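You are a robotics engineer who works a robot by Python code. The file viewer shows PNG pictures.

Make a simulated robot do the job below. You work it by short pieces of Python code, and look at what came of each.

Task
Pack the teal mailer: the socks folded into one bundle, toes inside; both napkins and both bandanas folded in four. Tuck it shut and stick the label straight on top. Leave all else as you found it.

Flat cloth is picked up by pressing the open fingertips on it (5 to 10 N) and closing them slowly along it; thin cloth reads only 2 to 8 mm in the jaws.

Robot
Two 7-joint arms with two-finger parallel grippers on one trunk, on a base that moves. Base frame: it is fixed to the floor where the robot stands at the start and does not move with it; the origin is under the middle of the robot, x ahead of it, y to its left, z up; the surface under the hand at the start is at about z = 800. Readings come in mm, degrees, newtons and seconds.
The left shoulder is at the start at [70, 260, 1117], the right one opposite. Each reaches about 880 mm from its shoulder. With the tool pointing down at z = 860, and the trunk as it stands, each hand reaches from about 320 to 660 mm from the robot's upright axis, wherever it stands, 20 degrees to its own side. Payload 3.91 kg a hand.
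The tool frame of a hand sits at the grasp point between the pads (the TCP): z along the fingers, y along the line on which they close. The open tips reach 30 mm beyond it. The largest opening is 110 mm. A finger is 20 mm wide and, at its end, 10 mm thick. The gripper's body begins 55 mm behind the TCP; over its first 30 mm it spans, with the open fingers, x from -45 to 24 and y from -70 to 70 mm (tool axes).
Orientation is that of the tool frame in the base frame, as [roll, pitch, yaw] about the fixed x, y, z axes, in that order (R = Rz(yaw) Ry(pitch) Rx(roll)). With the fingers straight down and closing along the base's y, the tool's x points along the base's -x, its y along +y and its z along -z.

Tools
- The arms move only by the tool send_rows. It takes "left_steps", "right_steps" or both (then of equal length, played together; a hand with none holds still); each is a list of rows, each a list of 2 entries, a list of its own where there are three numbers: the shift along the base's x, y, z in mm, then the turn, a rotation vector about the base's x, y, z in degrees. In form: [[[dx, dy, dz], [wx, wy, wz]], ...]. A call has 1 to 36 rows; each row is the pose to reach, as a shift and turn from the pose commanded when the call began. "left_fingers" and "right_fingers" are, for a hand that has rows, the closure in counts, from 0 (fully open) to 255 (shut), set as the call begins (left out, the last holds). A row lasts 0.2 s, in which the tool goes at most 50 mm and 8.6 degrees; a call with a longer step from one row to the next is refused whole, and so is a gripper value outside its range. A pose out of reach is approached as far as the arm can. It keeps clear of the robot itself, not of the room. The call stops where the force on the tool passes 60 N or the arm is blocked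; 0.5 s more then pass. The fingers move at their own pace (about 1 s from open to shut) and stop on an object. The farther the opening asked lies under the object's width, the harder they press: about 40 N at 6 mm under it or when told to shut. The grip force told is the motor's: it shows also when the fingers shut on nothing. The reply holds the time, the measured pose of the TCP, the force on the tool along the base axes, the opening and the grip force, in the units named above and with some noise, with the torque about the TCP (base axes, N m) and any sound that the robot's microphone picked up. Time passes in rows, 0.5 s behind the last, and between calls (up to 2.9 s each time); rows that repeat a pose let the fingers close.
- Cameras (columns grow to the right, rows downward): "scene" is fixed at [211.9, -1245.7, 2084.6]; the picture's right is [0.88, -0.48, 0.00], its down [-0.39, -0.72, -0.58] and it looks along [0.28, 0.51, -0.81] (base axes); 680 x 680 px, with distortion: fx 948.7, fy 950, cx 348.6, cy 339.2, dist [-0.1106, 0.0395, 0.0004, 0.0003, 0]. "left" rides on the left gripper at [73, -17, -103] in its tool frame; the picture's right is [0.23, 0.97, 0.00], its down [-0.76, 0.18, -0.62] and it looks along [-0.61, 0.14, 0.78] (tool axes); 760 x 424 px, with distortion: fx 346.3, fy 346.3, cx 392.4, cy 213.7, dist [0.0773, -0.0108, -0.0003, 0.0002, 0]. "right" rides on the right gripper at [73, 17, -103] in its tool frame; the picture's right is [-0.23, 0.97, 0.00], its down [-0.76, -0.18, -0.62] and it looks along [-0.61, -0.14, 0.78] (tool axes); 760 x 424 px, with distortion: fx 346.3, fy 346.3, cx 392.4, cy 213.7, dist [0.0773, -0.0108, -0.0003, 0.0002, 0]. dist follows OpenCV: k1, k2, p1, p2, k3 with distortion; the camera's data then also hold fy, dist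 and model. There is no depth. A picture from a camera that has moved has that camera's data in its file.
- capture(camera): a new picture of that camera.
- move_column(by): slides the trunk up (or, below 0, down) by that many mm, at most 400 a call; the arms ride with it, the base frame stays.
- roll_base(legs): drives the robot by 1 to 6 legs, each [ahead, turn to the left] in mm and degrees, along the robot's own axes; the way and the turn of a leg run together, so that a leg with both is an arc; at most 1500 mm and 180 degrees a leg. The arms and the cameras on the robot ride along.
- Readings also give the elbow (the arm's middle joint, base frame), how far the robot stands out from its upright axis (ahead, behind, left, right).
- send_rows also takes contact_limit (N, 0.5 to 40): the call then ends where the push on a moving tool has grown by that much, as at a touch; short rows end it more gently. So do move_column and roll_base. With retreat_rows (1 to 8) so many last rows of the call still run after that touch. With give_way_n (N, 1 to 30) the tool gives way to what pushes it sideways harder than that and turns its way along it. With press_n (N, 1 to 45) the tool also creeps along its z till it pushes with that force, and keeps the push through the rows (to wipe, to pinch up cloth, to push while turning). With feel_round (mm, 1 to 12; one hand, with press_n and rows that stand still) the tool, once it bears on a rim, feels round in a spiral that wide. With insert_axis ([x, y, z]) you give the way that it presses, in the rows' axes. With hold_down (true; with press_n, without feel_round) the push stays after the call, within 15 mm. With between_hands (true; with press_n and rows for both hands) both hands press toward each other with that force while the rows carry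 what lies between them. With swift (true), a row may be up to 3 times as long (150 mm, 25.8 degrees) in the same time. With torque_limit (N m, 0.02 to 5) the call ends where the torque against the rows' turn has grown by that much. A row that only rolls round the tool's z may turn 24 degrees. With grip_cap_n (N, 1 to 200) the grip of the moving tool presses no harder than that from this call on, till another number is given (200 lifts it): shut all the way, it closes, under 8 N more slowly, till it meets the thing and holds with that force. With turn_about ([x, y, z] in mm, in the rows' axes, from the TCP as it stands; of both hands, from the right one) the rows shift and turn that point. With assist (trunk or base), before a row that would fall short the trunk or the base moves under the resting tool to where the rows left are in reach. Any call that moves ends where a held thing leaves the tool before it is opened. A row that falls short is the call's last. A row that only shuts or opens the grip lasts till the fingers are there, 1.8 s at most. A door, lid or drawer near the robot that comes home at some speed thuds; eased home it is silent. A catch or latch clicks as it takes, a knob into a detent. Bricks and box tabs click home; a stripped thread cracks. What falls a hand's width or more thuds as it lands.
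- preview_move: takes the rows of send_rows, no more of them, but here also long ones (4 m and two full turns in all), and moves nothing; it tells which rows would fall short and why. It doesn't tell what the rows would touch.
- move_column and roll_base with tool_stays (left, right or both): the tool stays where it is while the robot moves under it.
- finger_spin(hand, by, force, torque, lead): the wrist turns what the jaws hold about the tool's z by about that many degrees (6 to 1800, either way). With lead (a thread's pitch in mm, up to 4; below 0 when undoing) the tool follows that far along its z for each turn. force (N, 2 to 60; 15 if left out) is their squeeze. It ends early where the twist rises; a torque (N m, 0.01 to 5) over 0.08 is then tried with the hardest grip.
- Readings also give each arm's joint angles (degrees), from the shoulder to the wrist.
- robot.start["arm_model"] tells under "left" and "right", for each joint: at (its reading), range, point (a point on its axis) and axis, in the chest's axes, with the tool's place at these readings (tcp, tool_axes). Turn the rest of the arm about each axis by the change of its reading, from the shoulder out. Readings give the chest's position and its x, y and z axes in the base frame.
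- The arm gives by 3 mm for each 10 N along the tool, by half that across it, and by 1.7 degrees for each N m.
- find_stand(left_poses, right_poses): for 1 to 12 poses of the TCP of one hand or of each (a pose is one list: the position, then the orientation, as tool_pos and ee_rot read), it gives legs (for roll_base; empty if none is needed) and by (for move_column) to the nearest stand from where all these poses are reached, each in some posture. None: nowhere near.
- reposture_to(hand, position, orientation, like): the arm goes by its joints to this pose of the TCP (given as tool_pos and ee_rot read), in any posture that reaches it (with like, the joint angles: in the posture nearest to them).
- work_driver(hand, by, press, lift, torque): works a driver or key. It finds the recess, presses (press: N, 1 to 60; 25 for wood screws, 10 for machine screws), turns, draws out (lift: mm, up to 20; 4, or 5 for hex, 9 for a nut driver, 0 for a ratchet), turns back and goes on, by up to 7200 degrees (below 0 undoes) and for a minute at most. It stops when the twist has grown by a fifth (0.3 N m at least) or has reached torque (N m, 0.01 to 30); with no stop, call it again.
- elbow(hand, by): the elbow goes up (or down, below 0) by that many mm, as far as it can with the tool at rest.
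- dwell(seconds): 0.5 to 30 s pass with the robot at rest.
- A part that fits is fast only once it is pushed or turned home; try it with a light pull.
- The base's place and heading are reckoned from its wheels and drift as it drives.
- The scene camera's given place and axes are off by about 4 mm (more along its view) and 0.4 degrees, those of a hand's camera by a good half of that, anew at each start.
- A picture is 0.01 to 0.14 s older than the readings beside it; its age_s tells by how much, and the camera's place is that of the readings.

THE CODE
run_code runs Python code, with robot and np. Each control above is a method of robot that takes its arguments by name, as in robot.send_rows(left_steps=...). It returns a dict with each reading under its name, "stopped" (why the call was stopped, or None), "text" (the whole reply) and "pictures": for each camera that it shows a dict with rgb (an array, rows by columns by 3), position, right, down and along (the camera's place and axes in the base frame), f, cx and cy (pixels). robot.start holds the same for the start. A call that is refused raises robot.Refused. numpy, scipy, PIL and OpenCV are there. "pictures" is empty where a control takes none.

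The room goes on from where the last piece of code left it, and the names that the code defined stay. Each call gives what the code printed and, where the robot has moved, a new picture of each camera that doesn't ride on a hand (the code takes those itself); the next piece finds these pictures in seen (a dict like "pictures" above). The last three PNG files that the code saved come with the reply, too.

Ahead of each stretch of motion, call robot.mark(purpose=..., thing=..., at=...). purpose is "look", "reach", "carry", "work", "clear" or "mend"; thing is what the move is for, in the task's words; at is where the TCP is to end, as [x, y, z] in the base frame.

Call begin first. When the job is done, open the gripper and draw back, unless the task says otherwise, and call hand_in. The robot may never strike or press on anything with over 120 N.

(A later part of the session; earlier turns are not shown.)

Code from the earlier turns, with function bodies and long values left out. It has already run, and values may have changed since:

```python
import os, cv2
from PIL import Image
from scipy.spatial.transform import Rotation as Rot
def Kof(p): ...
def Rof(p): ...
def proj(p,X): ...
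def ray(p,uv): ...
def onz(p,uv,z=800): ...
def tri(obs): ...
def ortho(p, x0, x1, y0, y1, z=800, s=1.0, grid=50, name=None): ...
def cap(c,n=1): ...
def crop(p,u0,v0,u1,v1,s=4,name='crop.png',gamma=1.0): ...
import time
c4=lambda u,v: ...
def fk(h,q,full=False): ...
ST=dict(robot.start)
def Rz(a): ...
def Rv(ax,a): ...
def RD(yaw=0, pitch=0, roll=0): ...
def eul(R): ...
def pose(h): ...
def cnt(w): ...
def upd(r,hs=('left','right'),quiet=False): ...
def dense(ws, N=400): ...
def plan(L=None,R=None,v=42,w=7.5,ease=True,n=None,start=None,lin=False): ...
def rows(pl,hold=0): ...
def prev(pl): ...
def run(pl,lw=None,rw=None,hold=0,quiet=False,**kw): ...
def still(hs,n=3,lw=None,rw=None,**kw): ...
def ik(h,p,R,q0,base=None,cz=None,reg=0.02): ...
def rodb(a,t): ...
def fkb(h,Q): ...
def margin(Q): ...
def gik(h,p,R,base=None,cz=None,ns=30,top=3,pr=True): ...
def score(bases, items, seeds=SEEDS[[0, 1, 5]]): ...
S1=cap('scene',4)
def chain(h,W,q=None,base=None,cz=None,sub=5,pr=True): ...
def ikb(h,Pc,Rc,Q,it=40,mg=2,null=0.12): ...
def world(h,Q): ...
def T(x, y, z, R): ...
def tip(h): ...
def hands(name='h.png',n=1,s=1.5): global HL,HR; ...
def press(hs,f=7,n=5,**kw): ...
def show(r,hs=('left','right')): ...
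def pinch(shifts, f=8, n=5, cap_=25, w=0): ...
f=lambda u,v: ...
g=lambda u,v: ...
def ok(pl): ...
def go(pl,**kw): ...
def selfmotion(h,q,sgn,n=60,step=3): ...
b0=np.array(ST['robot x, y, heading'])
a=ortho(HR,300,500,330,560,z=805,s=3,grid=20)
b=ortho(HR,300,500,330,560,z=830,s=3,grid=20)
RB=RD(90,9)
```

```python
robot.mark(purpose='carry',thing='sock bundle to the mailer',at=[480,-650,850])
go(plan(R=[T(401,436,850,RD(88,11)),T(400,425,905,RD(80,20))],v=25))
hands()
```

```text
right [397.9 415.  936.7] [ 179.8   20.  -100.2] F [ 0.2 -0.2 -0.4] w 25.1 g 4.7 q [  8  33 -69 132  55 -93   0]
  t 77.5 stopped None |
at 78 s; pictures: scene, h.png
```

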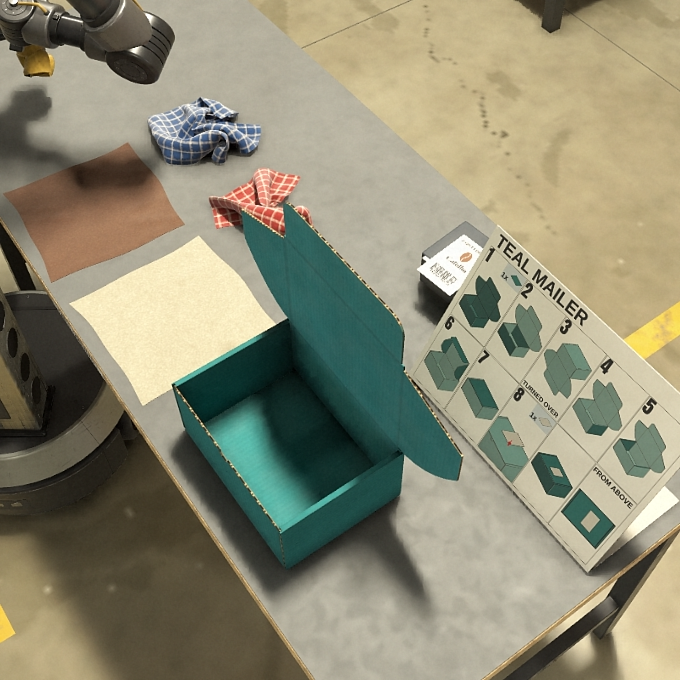

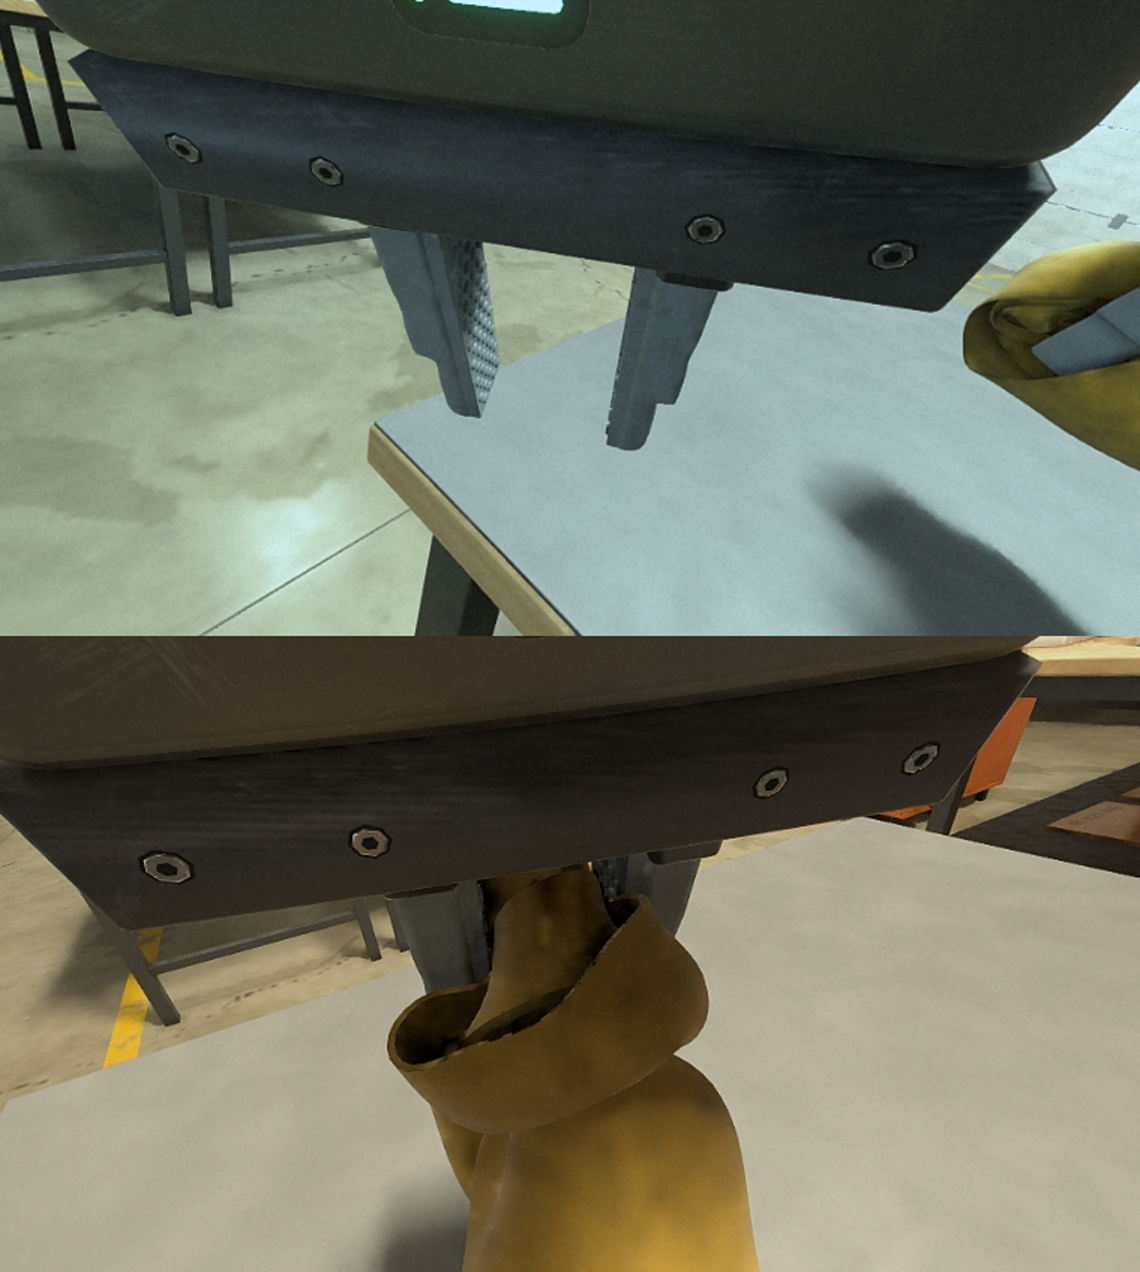

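```python
BY=7.7; BO=np.array([341,-469,0.])
def bx(a,b,z=0):
    c,s=np.cos(np.radians(BY)),np.sin(np.radians(BY)); return BO+np.array([a*c+b*s,a*s-b*c,z])
def TB(a,b,z,pt=0,rl=0,yw=0): p=bx(a,b,z); return T(p[0],p[1],p[2],RD(BY+yw,pt,rl))
for Bb in ((52,-82,0),(70,-130,0),(70,-130,-8),(70,-100,7)):
    print('---',Bb)
    chain('right',[T(390,-250,905,RD(18,20)),TB(90,-20,985,25),TB(110,190,985,22),TB(125,195,900,10),TB(125,195,815,8),
                   TB(110,-100,1060,30),TB(120,20,1060,25),TB(125,30,930,8),TB(128,150,825,5,15)],base=Bb)
    chain('right',[T(373,-40,803,RD(90,5)),T(450,-40,935,RD(90,5,-15)),T(310,-40,812,RD(90,5,-35)),T(420,-342,803,RD(97,0))],base=Bb)
    chain('left',[T(373,150,803,RD(-90,5)),T(450,150,935,RD(-90,5,15)),T(310,150,812,RD(-90,5,35)),T(396,-152,803,RD(-83,10))],base=Bb)
```

```text
--- (52, -82, 0)
right [ 380. -253.  937.] q [  1  28 -56 131  44 -93   0] err 0.0 m 13 elbow [ 143. -500. 1047.]
right [ 415. -439. 1016.] q [  -9   15    0  138   51 -110  -48] err 0.0 m 5 elbow [  97. -439. 1026.]
right [ 464. -644. 1017.] q [  26    0   65  108   -7 -113  -66] err 29.9 m 2 elbow [ 300. -373. 1058.]
right [ 486. -646.  931.] q [  18    9   45   91    8 -104  -61] err 0.0 m 3 elbow [ 254. -423. 1046.]
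right [ 487. -646.  846.] q [ 17   8  46  76   8 -89 -62] err 0.0 m 14 elbow [ 252. -420. 1044.]
right [ 422. -357. 1091.] q [   4  -21   25  142   -8 -113  -31] err 40.4 m 2 elbow [ 173. -219. 1037.]
right [ 450. -474. 1091.] q [   7   50  -34  142   82 -113  -34] err 69.4 m 2 elbow [ 181. -621. 1142.]
right [ 465. -483.  961.] q [   8   -7   35  116  -12 -113  -32] err 41.7 m 2 elbow [ 199. -316. 1021.]
right [ 486. -609.  855.] q [  22    9   48   72   11 -103  -66] err 0.0 m 3 elbow [ 278. -423. 1055.]
right [373. -43. 834.] q [  3  -6 -53  90  31 -93 -68] err 0.0 m 17 elbow [ 161. -275. 1020.]
right [442. -43. 965.] q [  18   -1  -61  107   18 -105  -45] err 0.0 m 10 elbow [ 253. -310. 1037.]
right [293. -42. 837.] q [  36    0 -119   99  -15  -95   47] err 0.0 m 15 elbow [ 331. -315. 1076.]
right [ 420. -342.  833.] q [ -6  -4   9 104 -21 -98 -85] err 0.0 m 17 elbow [ 114. -322. 1013.]
left [373. 153. 834.] q [  51   40 -103  108  -54  -37   58] err 0.0 m 30 elbow [ 359.  399. 1193.]
left [442. 153. 965.] q [  77   40 -116  127  -59  -42   79] err 0.0 m 17 elbow [ 419.  399. 1308.]
left [293. 152. 837.] q [-14  41 -70 118  53 -47 -62] err 0.0 m 15 elbow [  58.  403. 1093.]
left [ 395. -147.  834.] q [  2 -11 -42  87  12 -88 -52] err 0.0 m 12 elbow [ 155.   86. 1025.]
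--- (70, -130, 0)
right [ 380. -253.  937.] q [ 12  30 -74 131  32 -95  27] err 0.0 m 13 elbow [ 219. -553. 1058.]
right [ 415. -439. 1016.] q [  -5  -21   29  142    3 -108  -45] err 1.5 m 2 elbow [ 138. -269. 1032.]
right [ 464. -644. 1017.] q [  23  -10   66  118  -11 -113  -64] err 35.9 m 2 elbow [ 302. -355. 1050.]
right [ 486. -646.  931.] q [  12    5   39  100   14 -106  -60] err 15.5 m 2 elbow [ 240. -444. 1030.]
right [ 487. -646.  846.] q [ 12   3  41  86  16 -92 -65] err 0.0 m 11 elbow [ 242. -432. 1029.]
right [ 422. -357. 1091.] q [ -13   11  -15  142   12 -113    1] err 113.0 m 2 elbow [  87. -453. 1021.]
right [ 450. -474. 1091.] q [  25   57  -64  142   82 -113  -28] err 83.9 m 2 elbow [ 250. -693. 1191.]
right [ 465. -483.  961.] q [   2   -9   27  121  -10 -113  -26] err 63.4 m 2 elbow [ 179. -346. 1017.]
right [ 486. -609.  855.] q [  16    3   43   82   18 -106  -68] err 0.0 m 2 elbow [ 267. -434. 1037.]
right [373. -43. 834.] q [  4 -10 -57  85  26 -91 -58] err 0.0 m 13 elbow [ 183. -298. 1026.]
right [442. -43. 965.] q [  20   -5  -66  102   15 -105  -37] err 0.0 m 10 elbow [ 277. -326. 1044.]
right [293. -42. 837.] q [  32   -7 -119   92  -12  -96   43] err 0.0 m 14 elbow [ 327. -320. 1069.]
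right [ 420. -342.  833.] q [ -9  -2  -3 106 -16 -98 -78] err 0.0 m 17 elbow [ 113. -377. 1013.]
left [373. 153. 834.] q [  47   48 -100  111  -51  -37   49] err 0.0 m 33 elbow [ 336.  393. 1201.]
left [442. 153. 965.] q [  72   51 -111  129  -57  -43   68] err 0.0 m 15 elbow [ 384.  407. 1302.]
left [293. 152. 837.] q [-15  49 -72 119  50 -42 -53] err 0.0 m 13 elbow [  79.  398. 1130.]
left [ 395. -147.  834.] q [ -4  -6 -36  96  -1 -90 -46] err 0.0 m 17 elbow [ 141.   70. 1017.]
--- (70, -130, -8)
right [ 380. -253.  937.] q [ 11  22 -69 126  34 -96  13] err 0.0 m 18 elbow [ 164. -520. 1038.]
right [ 415. -439. 1016.] q [  -2   22  -25  138   47 -106  -27] err 0.0 m 6 elbow [  99. -526. 1035.]
right [ 464. -644. 1017.] q [  24   -9   52  113  -10 -113  -58] err 17.0 m 2 elbow [ 276. -389. 1054.]
right [ 486. -646.  931.] q [  16    5   26   95   18 -104  -59] err 0.0 m 3 elbow [ 223. -461. 1038.]
right [ 487. -646.  846.] q [ 16   3  30  81  15 -90 -60] err 0.0 m 13 elbow [ 227. -447. 1037.]
right [ 422. -357. 1091.] q [  -2   -5  -10  142   -5 -113   -3] err 26.6 m 2 elbow [ 128. -360. 1015.]
right [ 450. -474. 1091.] q [  32   47  -66  142   82 -113  -20] err 22.6 m 2 elbow [ 223. -674. 1162.]
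right [ 465. -483.  961.] q [   5   -3    9  116    0 -113  -25] err 34.2 m 2 elbow [ 170. -395. 1018.]
right [ 486. -609.  855.] q [  21    2   33   76   19 -103  -66] err 0.0 m 4 elbow [ 255. -446. 1048.]
right [373. -43. 834.] q [  5 -14 -59  79  20 -90 -58] err 0.0 m 9 elbow [ 165. -286. 1034.]
right [442. -43. 965.] q [  19  -11  -67   96   13 -102  -41] err 0.0 m 10 elbow [ 247. -314. 1051.]
right [293. -42. 837.] q [  33  -10 -123   90   -7  -92   36] err 0.0 m 13 elbow [ 301. -332. 1075.]
right [ 420. -342.  833.] q [ -3  -2 -10 100 -19 -98 -76] err 0.0 m 17 elbow [ 115. -379. 1013.]
left [373. 153. 834.] q [ 38  57 -95 115 -45 -40  47] err 0.0 m 29 elbow [ 358.  396. 1209.]
left [442. 153. 965.] q [  65   62 -106  134  -56  -48   67] err 0.0 m 10 elbow [ 398.  411. 1297.]
left [293. 152. 837.] q [-29  47 -61 119  53 -37 -54] err 0.0 m 9 elbow [  93.  393. 1143.]
left [ 395. -147.  834.] q [ -7  -3 -35 101  15 -90 -55] err 0.0 m 20 elbow [ 152.   81. 1015.]
--- (70, -100, 7)
right [ 380. -253.  937.] q [  8  41 -73 136  33 -90  33] err 0.0 m 8 elbow [ 248. -565. 1089.]
right [ 415. -439. 1016.] q [   2  -21   48  142   12 -113  -64] err 11.1 m 2 elbow [ 189. -233. 1031.]
right [ 464. -644. 1017.] q [  17   -1   66  117   11 -113  -78] err 54.4 m 2 elbow [ 294. -355. 1033.]
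right [ 486. -646.  931.] q [  13    7   58   99    4 -107  -63] err 28.3 m 2 elbow [ 278. -408. 1033.]
right [ 487. -646.  846.] q [ 12   6  57  85   8 -93 -66] err 0.0 m 11 elbow [ 270. -404. 1030.]
right [ 422. -357. 1091.] q [   2  -21   32  142   -3 -113  -35] err 76.3 m 2 elbow [ 194. -225. 1034.]
right [ 450. -474. 1091.] q [ -13   46  -10  142   82 -113  -44] err 69.6 m 2 elbow [ 174. -618. 1123.]
right [ 465. -483.  961.] q [   1   -9   41  124   -5 -113  -38] err 39.2 m 2 elbow [ 195. -308. 1015.]
right [ 486. -609.  855.] q [  15    7   58   82   10 -107  -68] err 7.5 m 2 elbow [ 293. -410. 1038.]
right [373. -43. 834.] q [  2  -3 -55  94  33 -94 -61] err 0.0 m 20 elbow [ 194. -302. 1016.]
right [442. -43. 965.] q [  18    4  -63  112   16 -108  -35] err 0.0 m 7 elbow [ 298. -330. 1035.]
right [293. -42. 837.] q [  32    0 -115   99  -20 -100   54] err 0.0 m 12 elbow [ 354. -302. 1063.]
right [ 420. -342.  833.] q [-13  -5  12 111 -16 -97 -87] err 0.0 m 18 elbow [ 111. -331. 1017.]
left [373. 153. 834.] q [  54   36 -105  106  -55  -35   54] err 0.0 m 29 elbow [ 337.  395. 1194.]
left [442. 153. 965.] q [  77   36 -115  125  -58  -40   74] err 0.0 m 19 elbow [ 394.  402. 1308.]
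left [293. 152. 837.] q [ -4  44 -81 118  50 -48 -57] err 0.0 m 17 elbow [  61.  405. 1100.]
left [ 395. -147.  834.] q [  1 -11 -45  87   2 -88 -47] err 0.0 m 12 elbow [ 146.   78. 1025.]
at 78 s; pictures: none, as the robot has not moved
```

```python
def interp(W,sub=4):
    out=[W[0]]
    for (p0,R0_),(p1,R1_) in zip(W[:-1],W[1:]):
        rv=Rot.from_matrix(R1_@R0_.T).as_rotvec()
        for a in np.arange(1,sub+1)/sub: out.append((np.array(p0)*(1-a)+a*np.array(p1),Rot.from_rotvec(a*rv).as_matrix()@R0_))
    return out
SE=np.array([[10,5,-10,100,10,-85,-10],[45,50,-95,110,-35,-45,100],[10,30,-50,120,50,-85,-10.]])
def bscore(h,W,bases,seeds=SE,sub=3):
    bases=np.array(bases,float); n=len(bases); k=len(seeds); bb=np.repeat(bases,k,0); Q=np.tile(seeds,(n,1))
    Rb=Rot.from_euler('z',bb[:,2:3],degrees=True).as_matrix(); o=bb[:,[0,1,3]]; m=np.full(len(bb),99.)
    for i,(p,R) in enumerate(interp(W,sub)):
        Q,e,_=ikb(h,np.einsum('nji,nj->ni',Rb,np.array(p,float)-o),Rb.transpose(0,2,1)@R,Q,30 if i==0 else 12)
        m=np.minimum(m,np.where(e<1.5,margin(Q),-e/10))
    return m.reshape(n,k).max(1)
bs=[(x,y,hd,cz) for x in (-20,20,60) for y in (-60,-110,-160,-210) for hd in (-20,-10,0,7) for cz in (1392,1428)]
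paths=[('right',[T(390,-250,905,RD(18,20)),TB(90,-20,975,28),TB(115,190,975,24),TB(125,195,890,10),TB(125,195,815,8)]),
 ('right',[T(400,-200,803,RD(7,8)),T(410,-220,940,RD(7,20)),TB(120,-30,990,25),TB(125,60,960,18),TB(127,110,875,9,5),TB(128,150,825,6,12)]),
 ('right',[T(373,-40,803,RD(90,5)),T(450,-40,935,RD(90,10,-15)),T(310,-40,812,RD(90,5,-30))]),
 ('right',[T(420,-342,803,RD(97,0)),T(470,-300,935,RD(97,10,-15)),T(340,-280,812,RD(97,5,-30))]),
 ('left',[T(373,150,803,RD(-90,5)),T(450,150,935,RD(-90,10,15)),T(310,150,812,RD(-90,5,30))]),
 ('left',[T(396,-152,803,RD(-83,10)),T(446,-110,935,RD(-83,10,15)),T(316,-90,812,RD(-83,5,30))])]
t=time.time(); M=np.array([bscore(h,W,bs) for h,W in paths]).T; print(time.time()-t)
for i in np.argsort(-M.min(1)-.1*M.mean(1))[:20]: print(bs[i],M[i])
```

```text
2.370492696762085
(-20, -110, 0, 1428) [20.7 12.  14.3 30.3 30.6 17.5]
(20, -60, -10, 1428) [23.5 11.7 13.9 29.7 20.  15.7]
(-20, -60, 0, 1428) [22.7 11.2 21.9 32.1 30.7 14.1]
(-20, -60, -10, 1428) [15.7 14.8 11.3 29.6 24.7 14.5]
(-20, -160, 7, 1428) [10.2 10.8 13.8 25.1 34.6 21.6]
(-20, -110, 7, 1428) [16.5 10.  16.9 30.6 33.  14. ]
(60, -110, -10, 1428) [15.3 10.  10.4 27.8 15.9 17.4]
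(60, -60, -20, 1428) [24.7 12.1  9.8 27.6 10.5 15.8]
(20, -110, 0, 1428) [14.8  9.6 15.1 29.6 25.5 14.4]
(60, -60, -10, 1428) [17.6  9.1 14.9 29.8 15.2 17. ]
(20, -60, 0, 1428) [17.   8.6 16.6 29.1 25.6 11.4]
(-20, -60, -10, 1392) [25.1  8.1 11.8 27.4 18.8 12.1]
(20, -160, 0, 1428) [ 9.4 10.7  8.3 17.8 26.8 15.9]
(20, -110, 7, 1428) [ 8.5  7.9 16.2 25.1 29.7 14.7]
(20, -110, -10, 1428) [21.1 12.4  7.7 28.  20.4 17.4]
(20, -210, 7, 1428) [ 7.8 11.   7.  17.5 33.  16.6]
(20, -160, 7, 1428) [ 6.9  9.4 12.2 15.7 30.8 19.7]
(20, -60, 7, 1428) [13.5  6.7 19.1 24.9 30.   9.2]
(-20, -160, 0, 1428) [17.  12.5  6.4 28.2 31.8 22.8]
(60, -60, 0, 1428) [12.   6.6 19.1 23.7 20.7 13.4]
at 78 s; pictures: none, as the robot has not moved
```

```python
upd(robot.move_column(by=34),quiet=True)
upd(robot.roll_base(legs=[[-405,0],[122,-64]])); print(ST['robot x, y, heading'],ST['chest position'],ST['trunk travel left (down, up)'])
hands()
S=cap('scene',3)
a=ortho(HL,200,800,-450,350,s=1.2); b=ortho(S,200,800,-450,350,s=1.2)
Image.fromarray(np.vstack([a,b])).save('ol.png')
```

```text
left [286.7  29.4 964.5] [-172.    25.   157.5] F [0.1 0.5 0.7] w 35.3 g 0.1 q [  48   27 -100  132  -72  -70  156]
  right [ 322.2 -254.4  970.5] [ 179.8   19.8 -162. ] F [ 0.5  0.  -0.3] w 22.4 g 3.9 q [  8  32 -69 132  56 -93   0]
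  t 88.3 stopped None | 
[1.6, -80.5, -0.6] [1.9, -79.5, 1425.4] [-935.0, 5.0]
at 90 s; pictures: scene, h.png, ol.png
```

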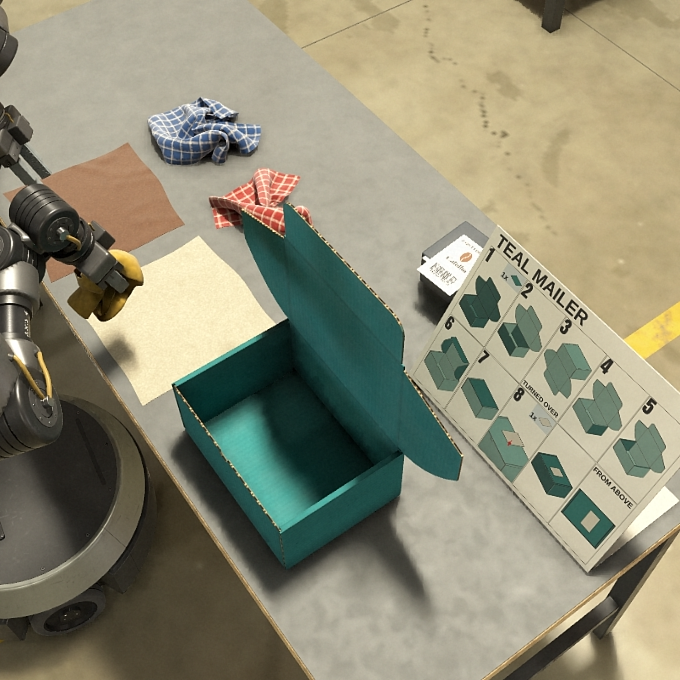

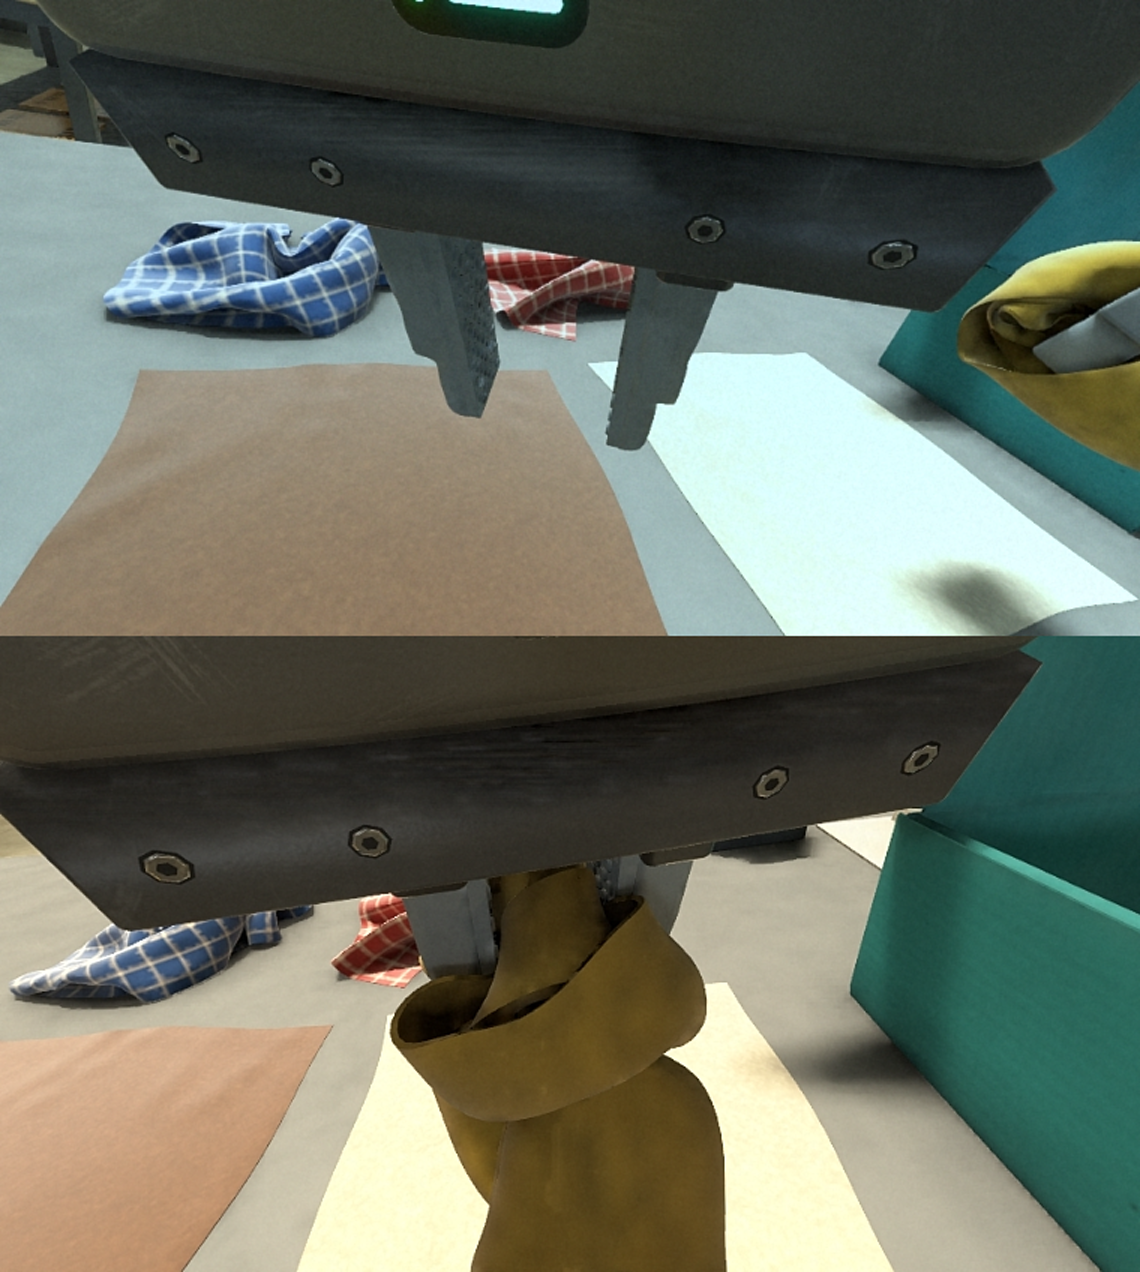

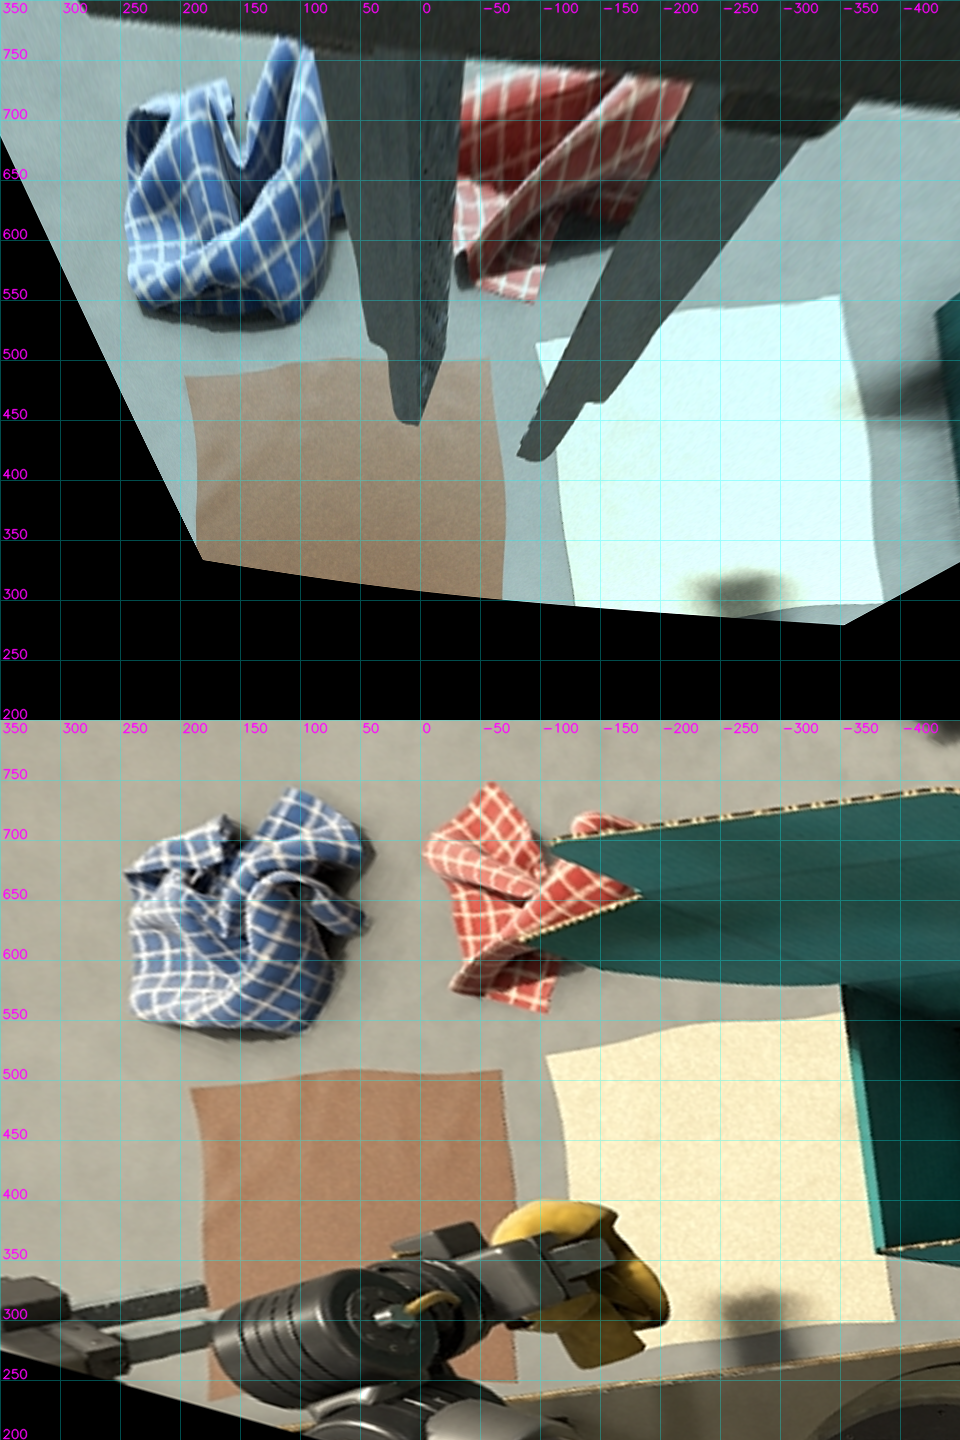

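```python
fl=lambda u,v:(759-(u+.5)/1.5+.5,423-(v+.5)/1.5+.5)
fr=lambda u,v:(759-(u+.5)/1.5+.5,423-(v-636+.5)/1.5+.5)
print('L',onz(HL,[fl(139,371),fl(549,371),fl(588,363),fl(806,353),fl(1137,600),fl(879,364)],801))
print('R',onz(HR,[fr(332,1025),fr(388,1016),fr(727,983),fr(851,992)],801))
print('S',onz(S1,[[128.5,143],[184,223.3],[198.2,236.5],[142.3,404.8]],801), bx(203,0))
print(onz(HR,[fr(903,814)],927))
for z in (860,880,900,920): print(z,onz(S,[[103,321],[130,300]],z))
crop(S,40,220,180,340,s=7,name='c.png');
# gripper plate corners in the tool frame
p,R=pose('right')
for uv in (fr(128,931),fr(941,802),fr(1041,663)):
    d=ray(HR,uv)[0]; o=R.T@(HR['position']-p); d=R.T@d; print(o+d*(24-o[0])/d[0])
```

```text
L [[ 483.3  195.3  801. ]
 [ 498.6  -59.1  801. ]
 [ 512.2  -96.2  801. ]
 [ 550.9 -347.7  801. ]
 [ 296.4 -382.4  801. ]
 [ 539.2 -430.   801. ]]
R [[ 500.4  -60.   801. ]
 [ 510.4  -99.1  801. ]
 [ 549.5 -353.1  801. ]
 [ 538.3 -434.1  801. ]]
S [[ 493.6  186.   801. ]
 [ 508.2  -66.8  801. ]
 [ 518.5 -109.2  801. ]
 [ 298.9 -395.6  801. ]] [ 542.2 -441.8    0. ]
[[ 542.9 -436.3  927. ]]
860 [[ 296.3 -255.   860. ]
 [ 350.6 -235.6  860. ]]
880 [[ 294.9 -271.2  880. ]
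 [ 348.3 -252.1  880. ]]
900 [[ 293.5 -287.4  900. ]
 [ 346.  -268.6  900. ]]
920 [[ 292.1 -303.6  920. ]
 [ 343.8 -285.1  920. ]]
[ 24.   53.9 -56.9]
[ 24.  -51.2 -56.7]
[ 24.  -51.1 -74.8]
at 90 s; pictures: c.png
```

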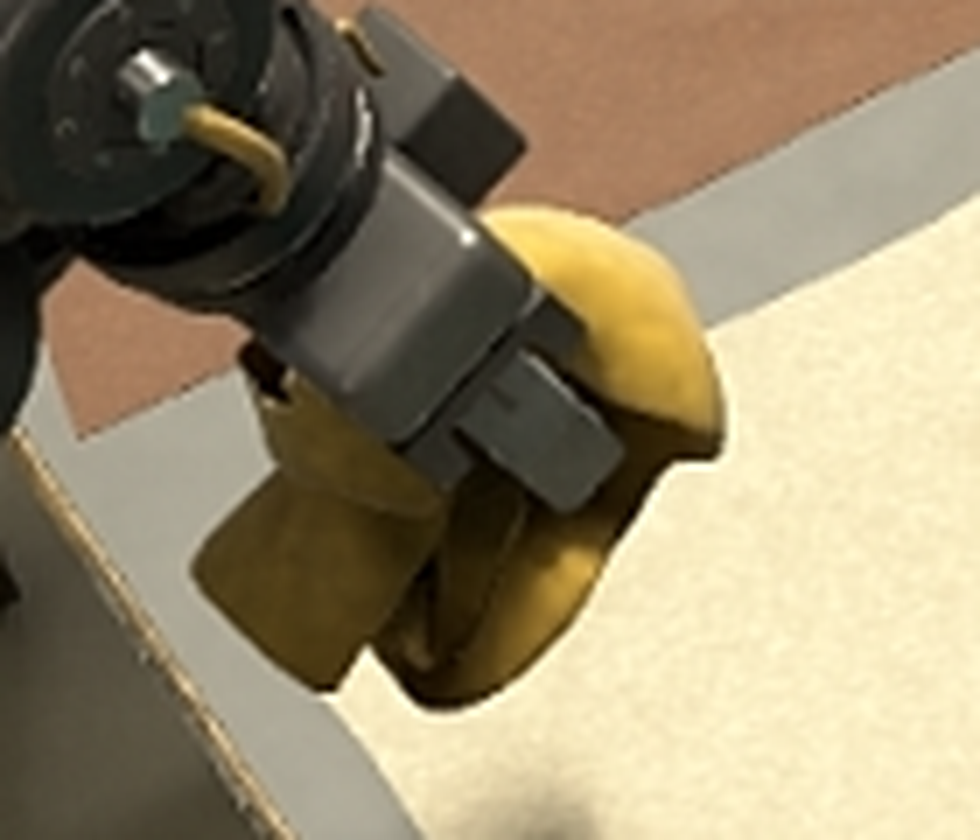

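```python
BY=8.3; BO=np.array([338.6,-462.3,0.])
def s2r(X):
    X=np.array(X,float); X2=X.copy(); X2[...,0]+=-7.5-0.011*X[...,1]; X2[...,1]+=10+0.011*(X[...,0]-480); return X2
SC=dict(S1); Rc_=Rz(0.63)
def scene(n=3):
    p=cap('scene',n); p['position']=s2r(p['position']-[0,0,0])
    for k in ('right','down','along'): p[k]=Rc_@p[k]
    return p
def boxlines(p,im=None,col=(255,0,0)):
    im=np.ascontiguousarray(p['rgb'].copy() if im is None else im)
    E=[((0,0,927),(203,0,927)),((0,284,927),(203,284,927)),((0,0,927),(0,284,927)),((203,0,927),(203,284,927)),((3,13,803),(200,13,803)),((3,271,803),(200,271,803)),((200,13,803),(200,271,803)),((3,13,803),(3,271,803))]
    for a,b in E:
        X=np.array([bx(*(np.array(a)*(1-t)+t*np.array(b))) for t in np.linspace(0,1,40)]); good=((X-p['position'])@p['along'])>30
        for u,v in proj(p,X)[good]:
            if abs(u)<2000 and abs(v)<2000: cv2.circle(im,(int(round(u)),int(round(v))),1,col,-1)
    return im
robot.mark(purpose='carry',thing='sock bundle into the mailer',at=TB(135,203,806,9)[0].tolist())
go(plan(R=[T(365,-350,990,RD(14,26)),TB(85,60,995,27),TB(100,190,985,26),TB(104,202,950,20)],v=38))
hands()
Image.fromarray(cv2.resize(boxlines(HR)[::-1,::-1],None,fx=2,fy=2,interpolation=cv2.INTER_CUBIC)).save('c.png')
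```

```text
right [ 460.7 -648.1  982.2] [-179.9   20.1 -171.6] F [ 0.  -0.4 -0.2] w 22.1 g 4.3 q [  22   13   35   86   60 -103 -104]
  t 93.6 stopped None |
at 94 s; pictures: scene, h.png, c.png
```

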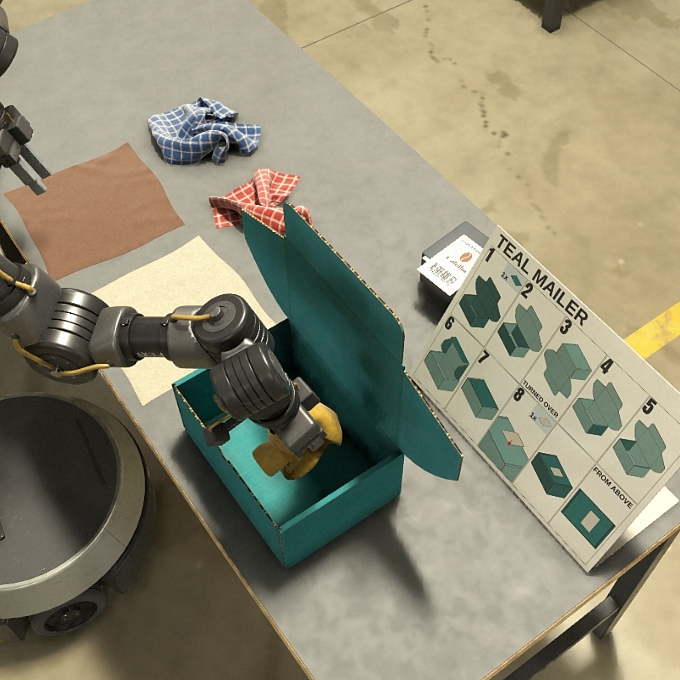

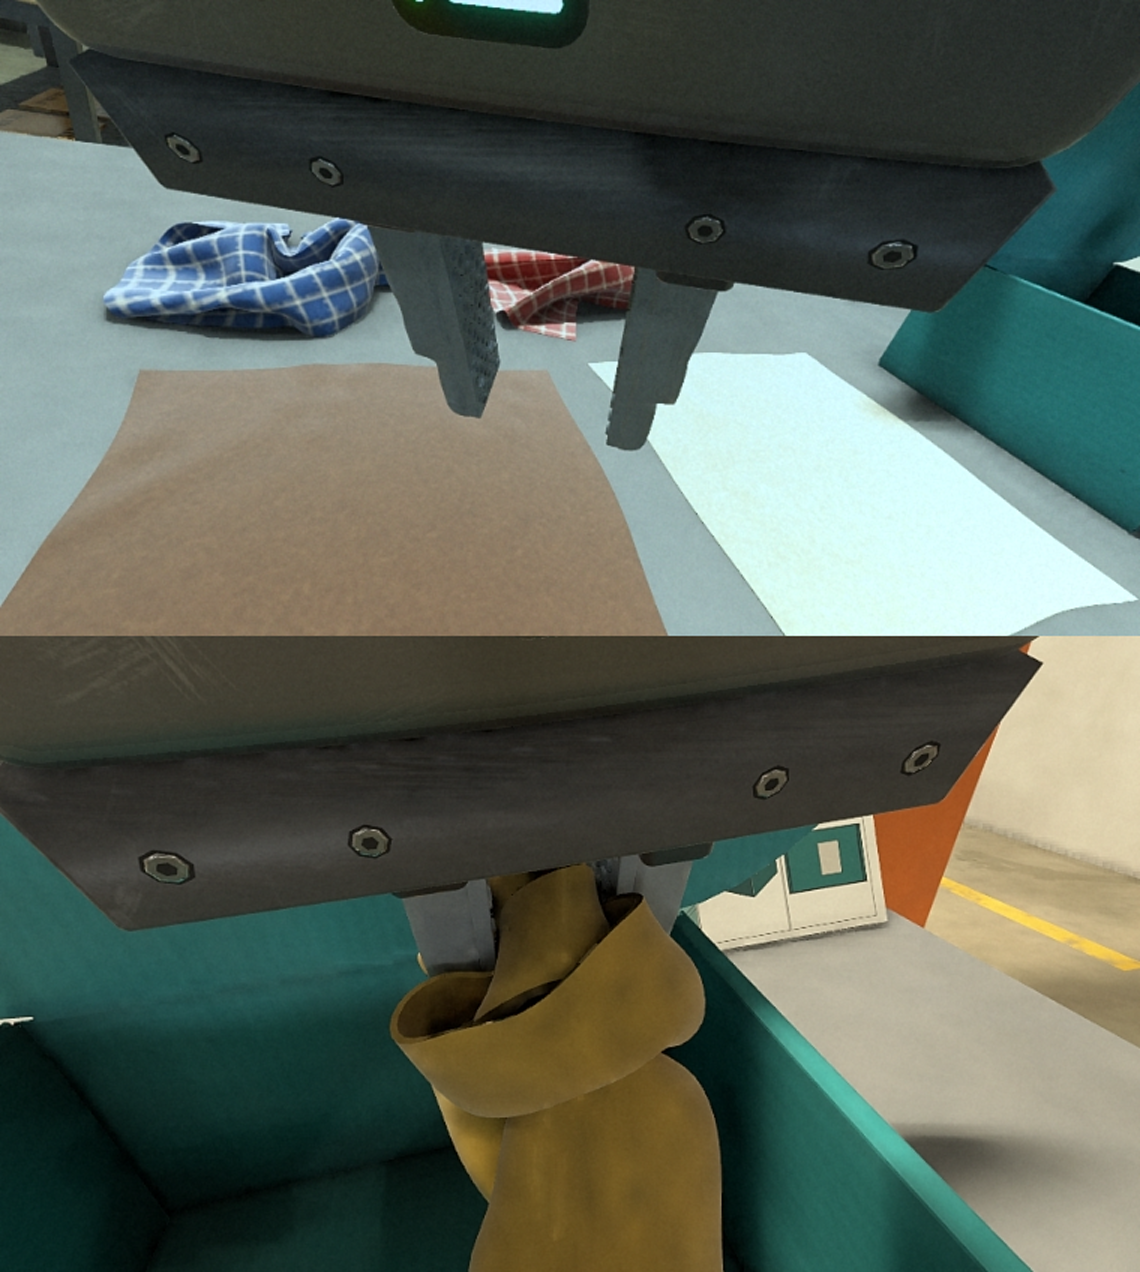

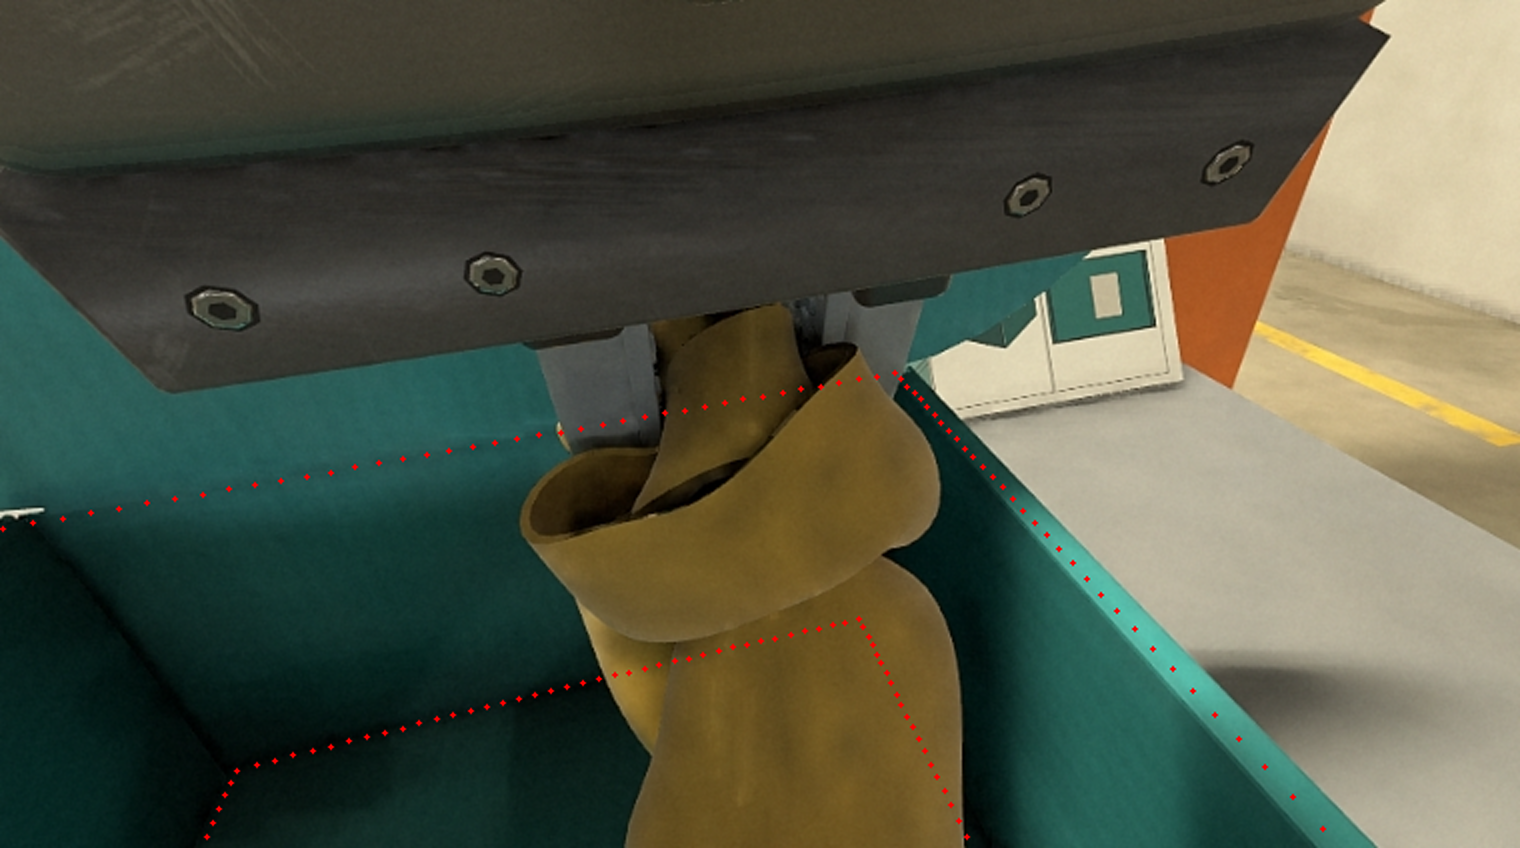

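```python
go(plan(R=[TB(108,204,865,11),TB(122,205,835,9),TB(136,205,812,7)],v=22))
robot.mark(purpose='clear',thing='sock bundle',at=TB(100,190,960,20)[0].tolist())
still(('right',),1,rw=88,grip_cap_n=25)
hands('h0.png')
go(plan(R=[TB(135,205,870,9),TB(95,195,965,16)],v=32))
hands()
```

```text
right [ 499.1 -647.5  843.5] [ 179.9    7.  -171.7] F [-0.5 -0.4  2.4] w 22.4 g 4.7 q [ 37  11  50  44  42 -67 -98]
  t 96.0 stopped None | 
  right [ 499.4 -646.7  842.4] [-180.     6.9 -171.6] F [ 0.3  0.1 -0.1] w 88.1 g 0.1 q [ 37  11  50  44  42 -67 -98]
  t 96.9 stopped None | 
  right [ 452.9 -642.9  996.4] [ 179.9   15.7 -172. ] F [ 0.3 -0.3  0.1] w 88.1 g 0.2 q [  18   19   23   88   65 -111  -97]
  t 99.0 stopped None |
at 99 s; pictures: scene, h0.png, h.png
```

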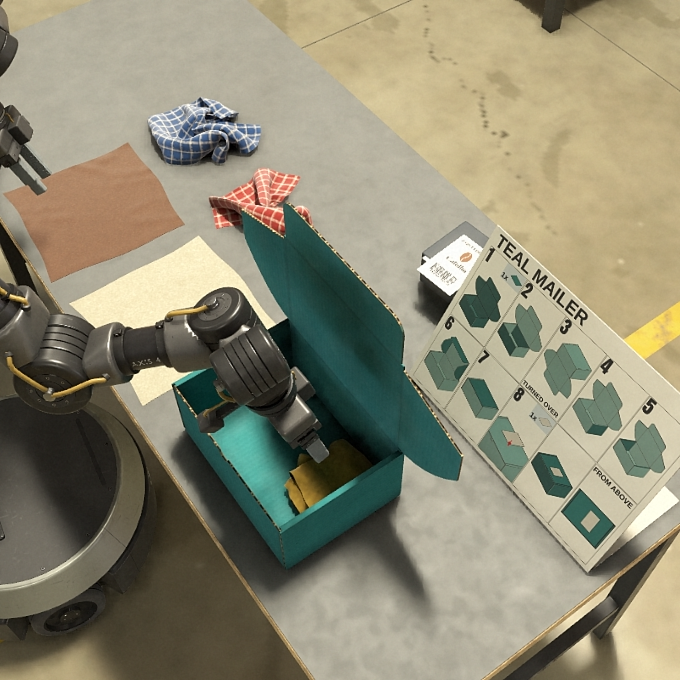

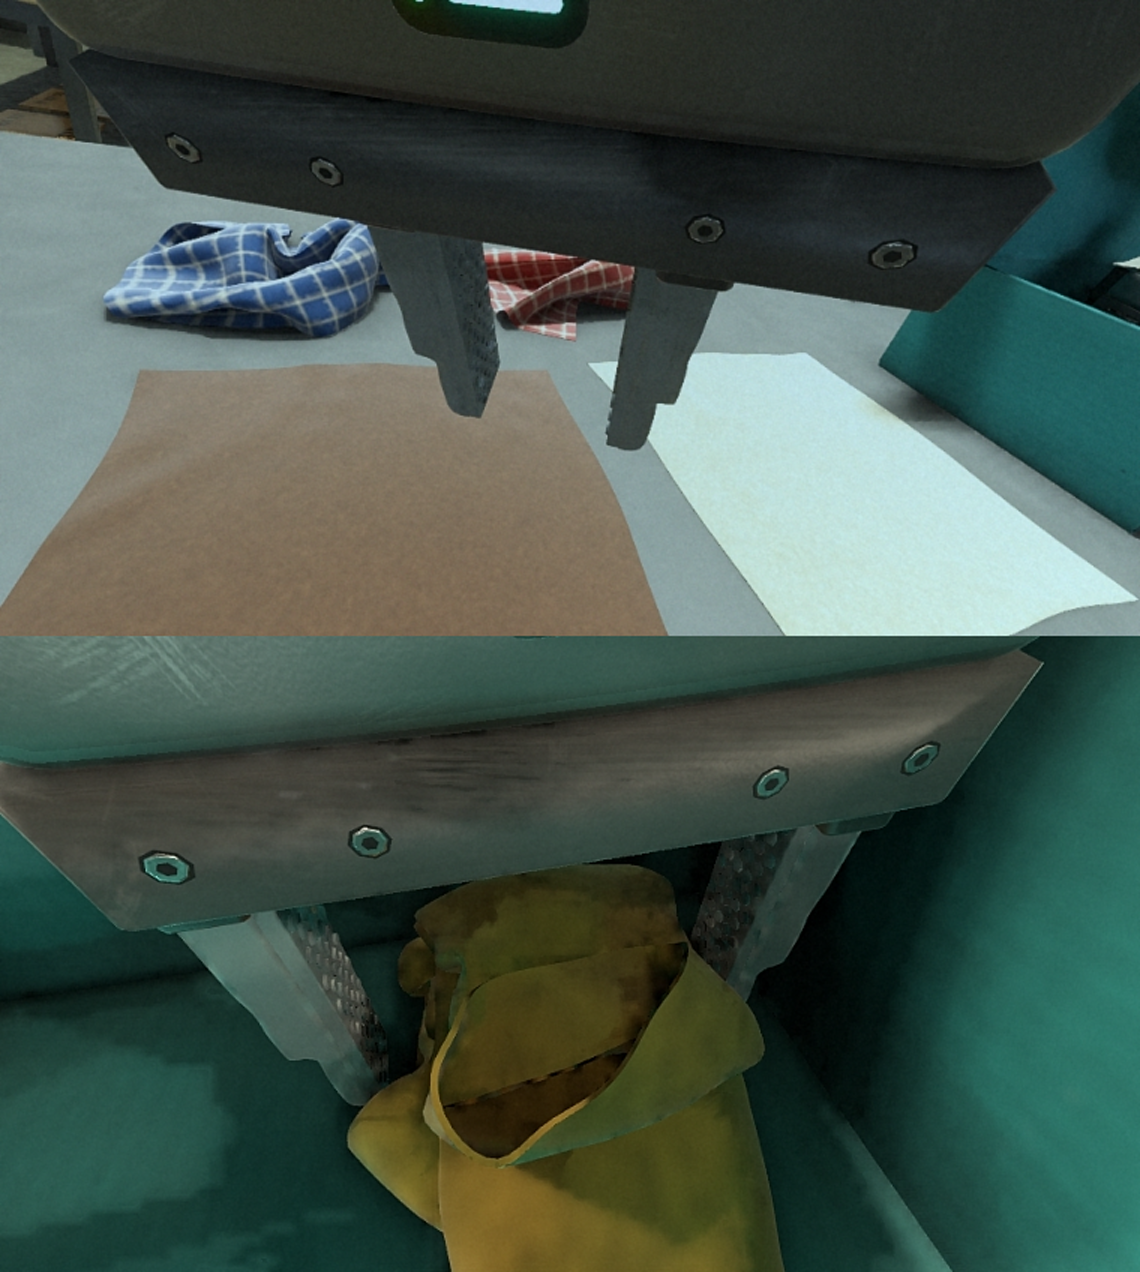

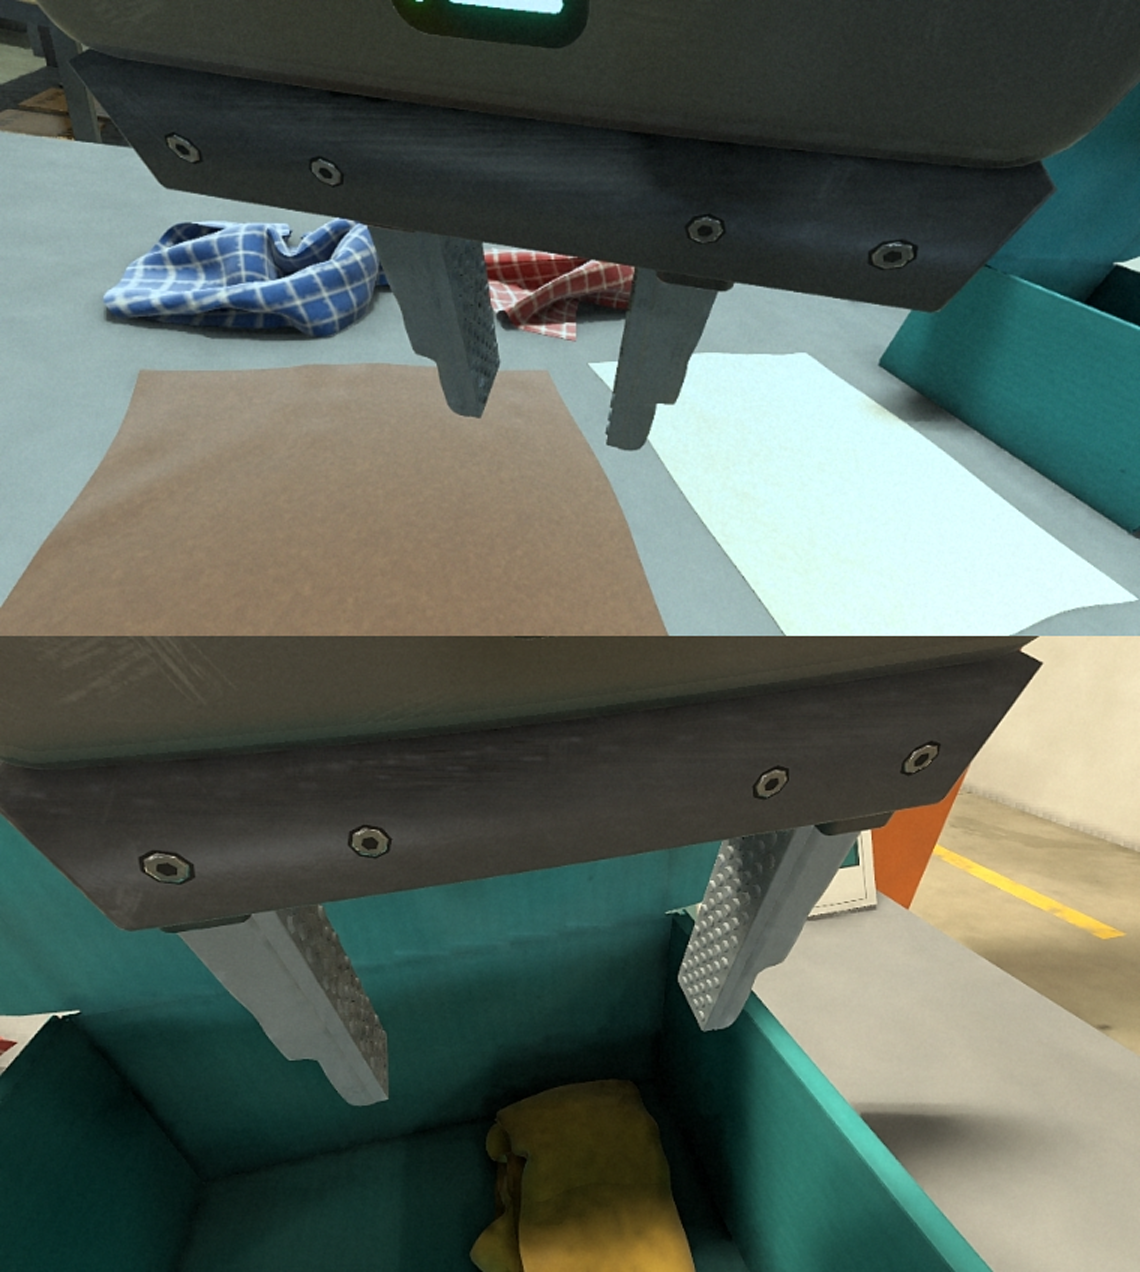

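```python
S=scene(6); HR=cap('right',4)
a=crop(S,260,430,400,540,s=7,name=None,gamma=.55); b=crop(HR,260,0,500,150,s=4.083,name=None,gamma=.55)[::-1,::-1]
Image.fromarray(np.vstack([a[:,:979],b[:,:979]])).save('c.png')
S1r=dict(S); S1r['rgb']=S1['rgb']
ortho(S1r,200,600,-420,240,z=801,s=2.4,name='o.png',grid=50)
def outline(p,seed,tol,z=801,box=(200,600,-420,240),s=2):
    im=ortho(p,*box,z=z,s=s,grid=0); lab=cv2.cvtColor(im,cv2.COLOR_RGB2LAB).astype(float)
    r,c=int((box[1]-seed[0])*s),int((box[3]-seed[1])*s); ref=lab[r-5:r+5,c-5:c+5].mean((0,1))
    m=(np.linalg.norm((lab-ref)*[.12,1,1],axis=2)<tol).astype(np.uint8); m=cv2.morphologyEx(m,cv2.MORPH_OPEN,np.ones((3,3),np.uint8))
    n,l=cv2.connectedComponents(m); cs,_=cv2.findContours((l==l[r,c]).astype(np.uint8),cv2.RETR_EXTERNAL,cv2.CHAIN_APPROX_NONE); C=max(cs,key=len)[:,0]
    return np.c_[box[1]-(C[:,1]+.5)/s,box[3]-(C[:,0]+.5)/s]
Ob=outline(S1r,(370,50),13); Oc=outline(S1r,(380,-250),9)
for O in (Ob,Oc):
    print('area',cv2.contourArea(O.astype(np.float32))**.5,[O[np.argmax(O@d)] for d in ([1,1],[1,-1],[-1,-1],[-1,1])])
```

```text
area 258.22954904503086 [array([483.8, 198.8]), array([499.8, -58.8]), array([240.8, -73.2]), array([224.2, 182.8])]
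area 253.63063695066492 [array([514.2, -95.8]), array([ 552.8, -340.2]), array([ 295.2, -388.8]), array([ 256.8, -133.2])]
at 99 s; pictures: c.png, o.png
```

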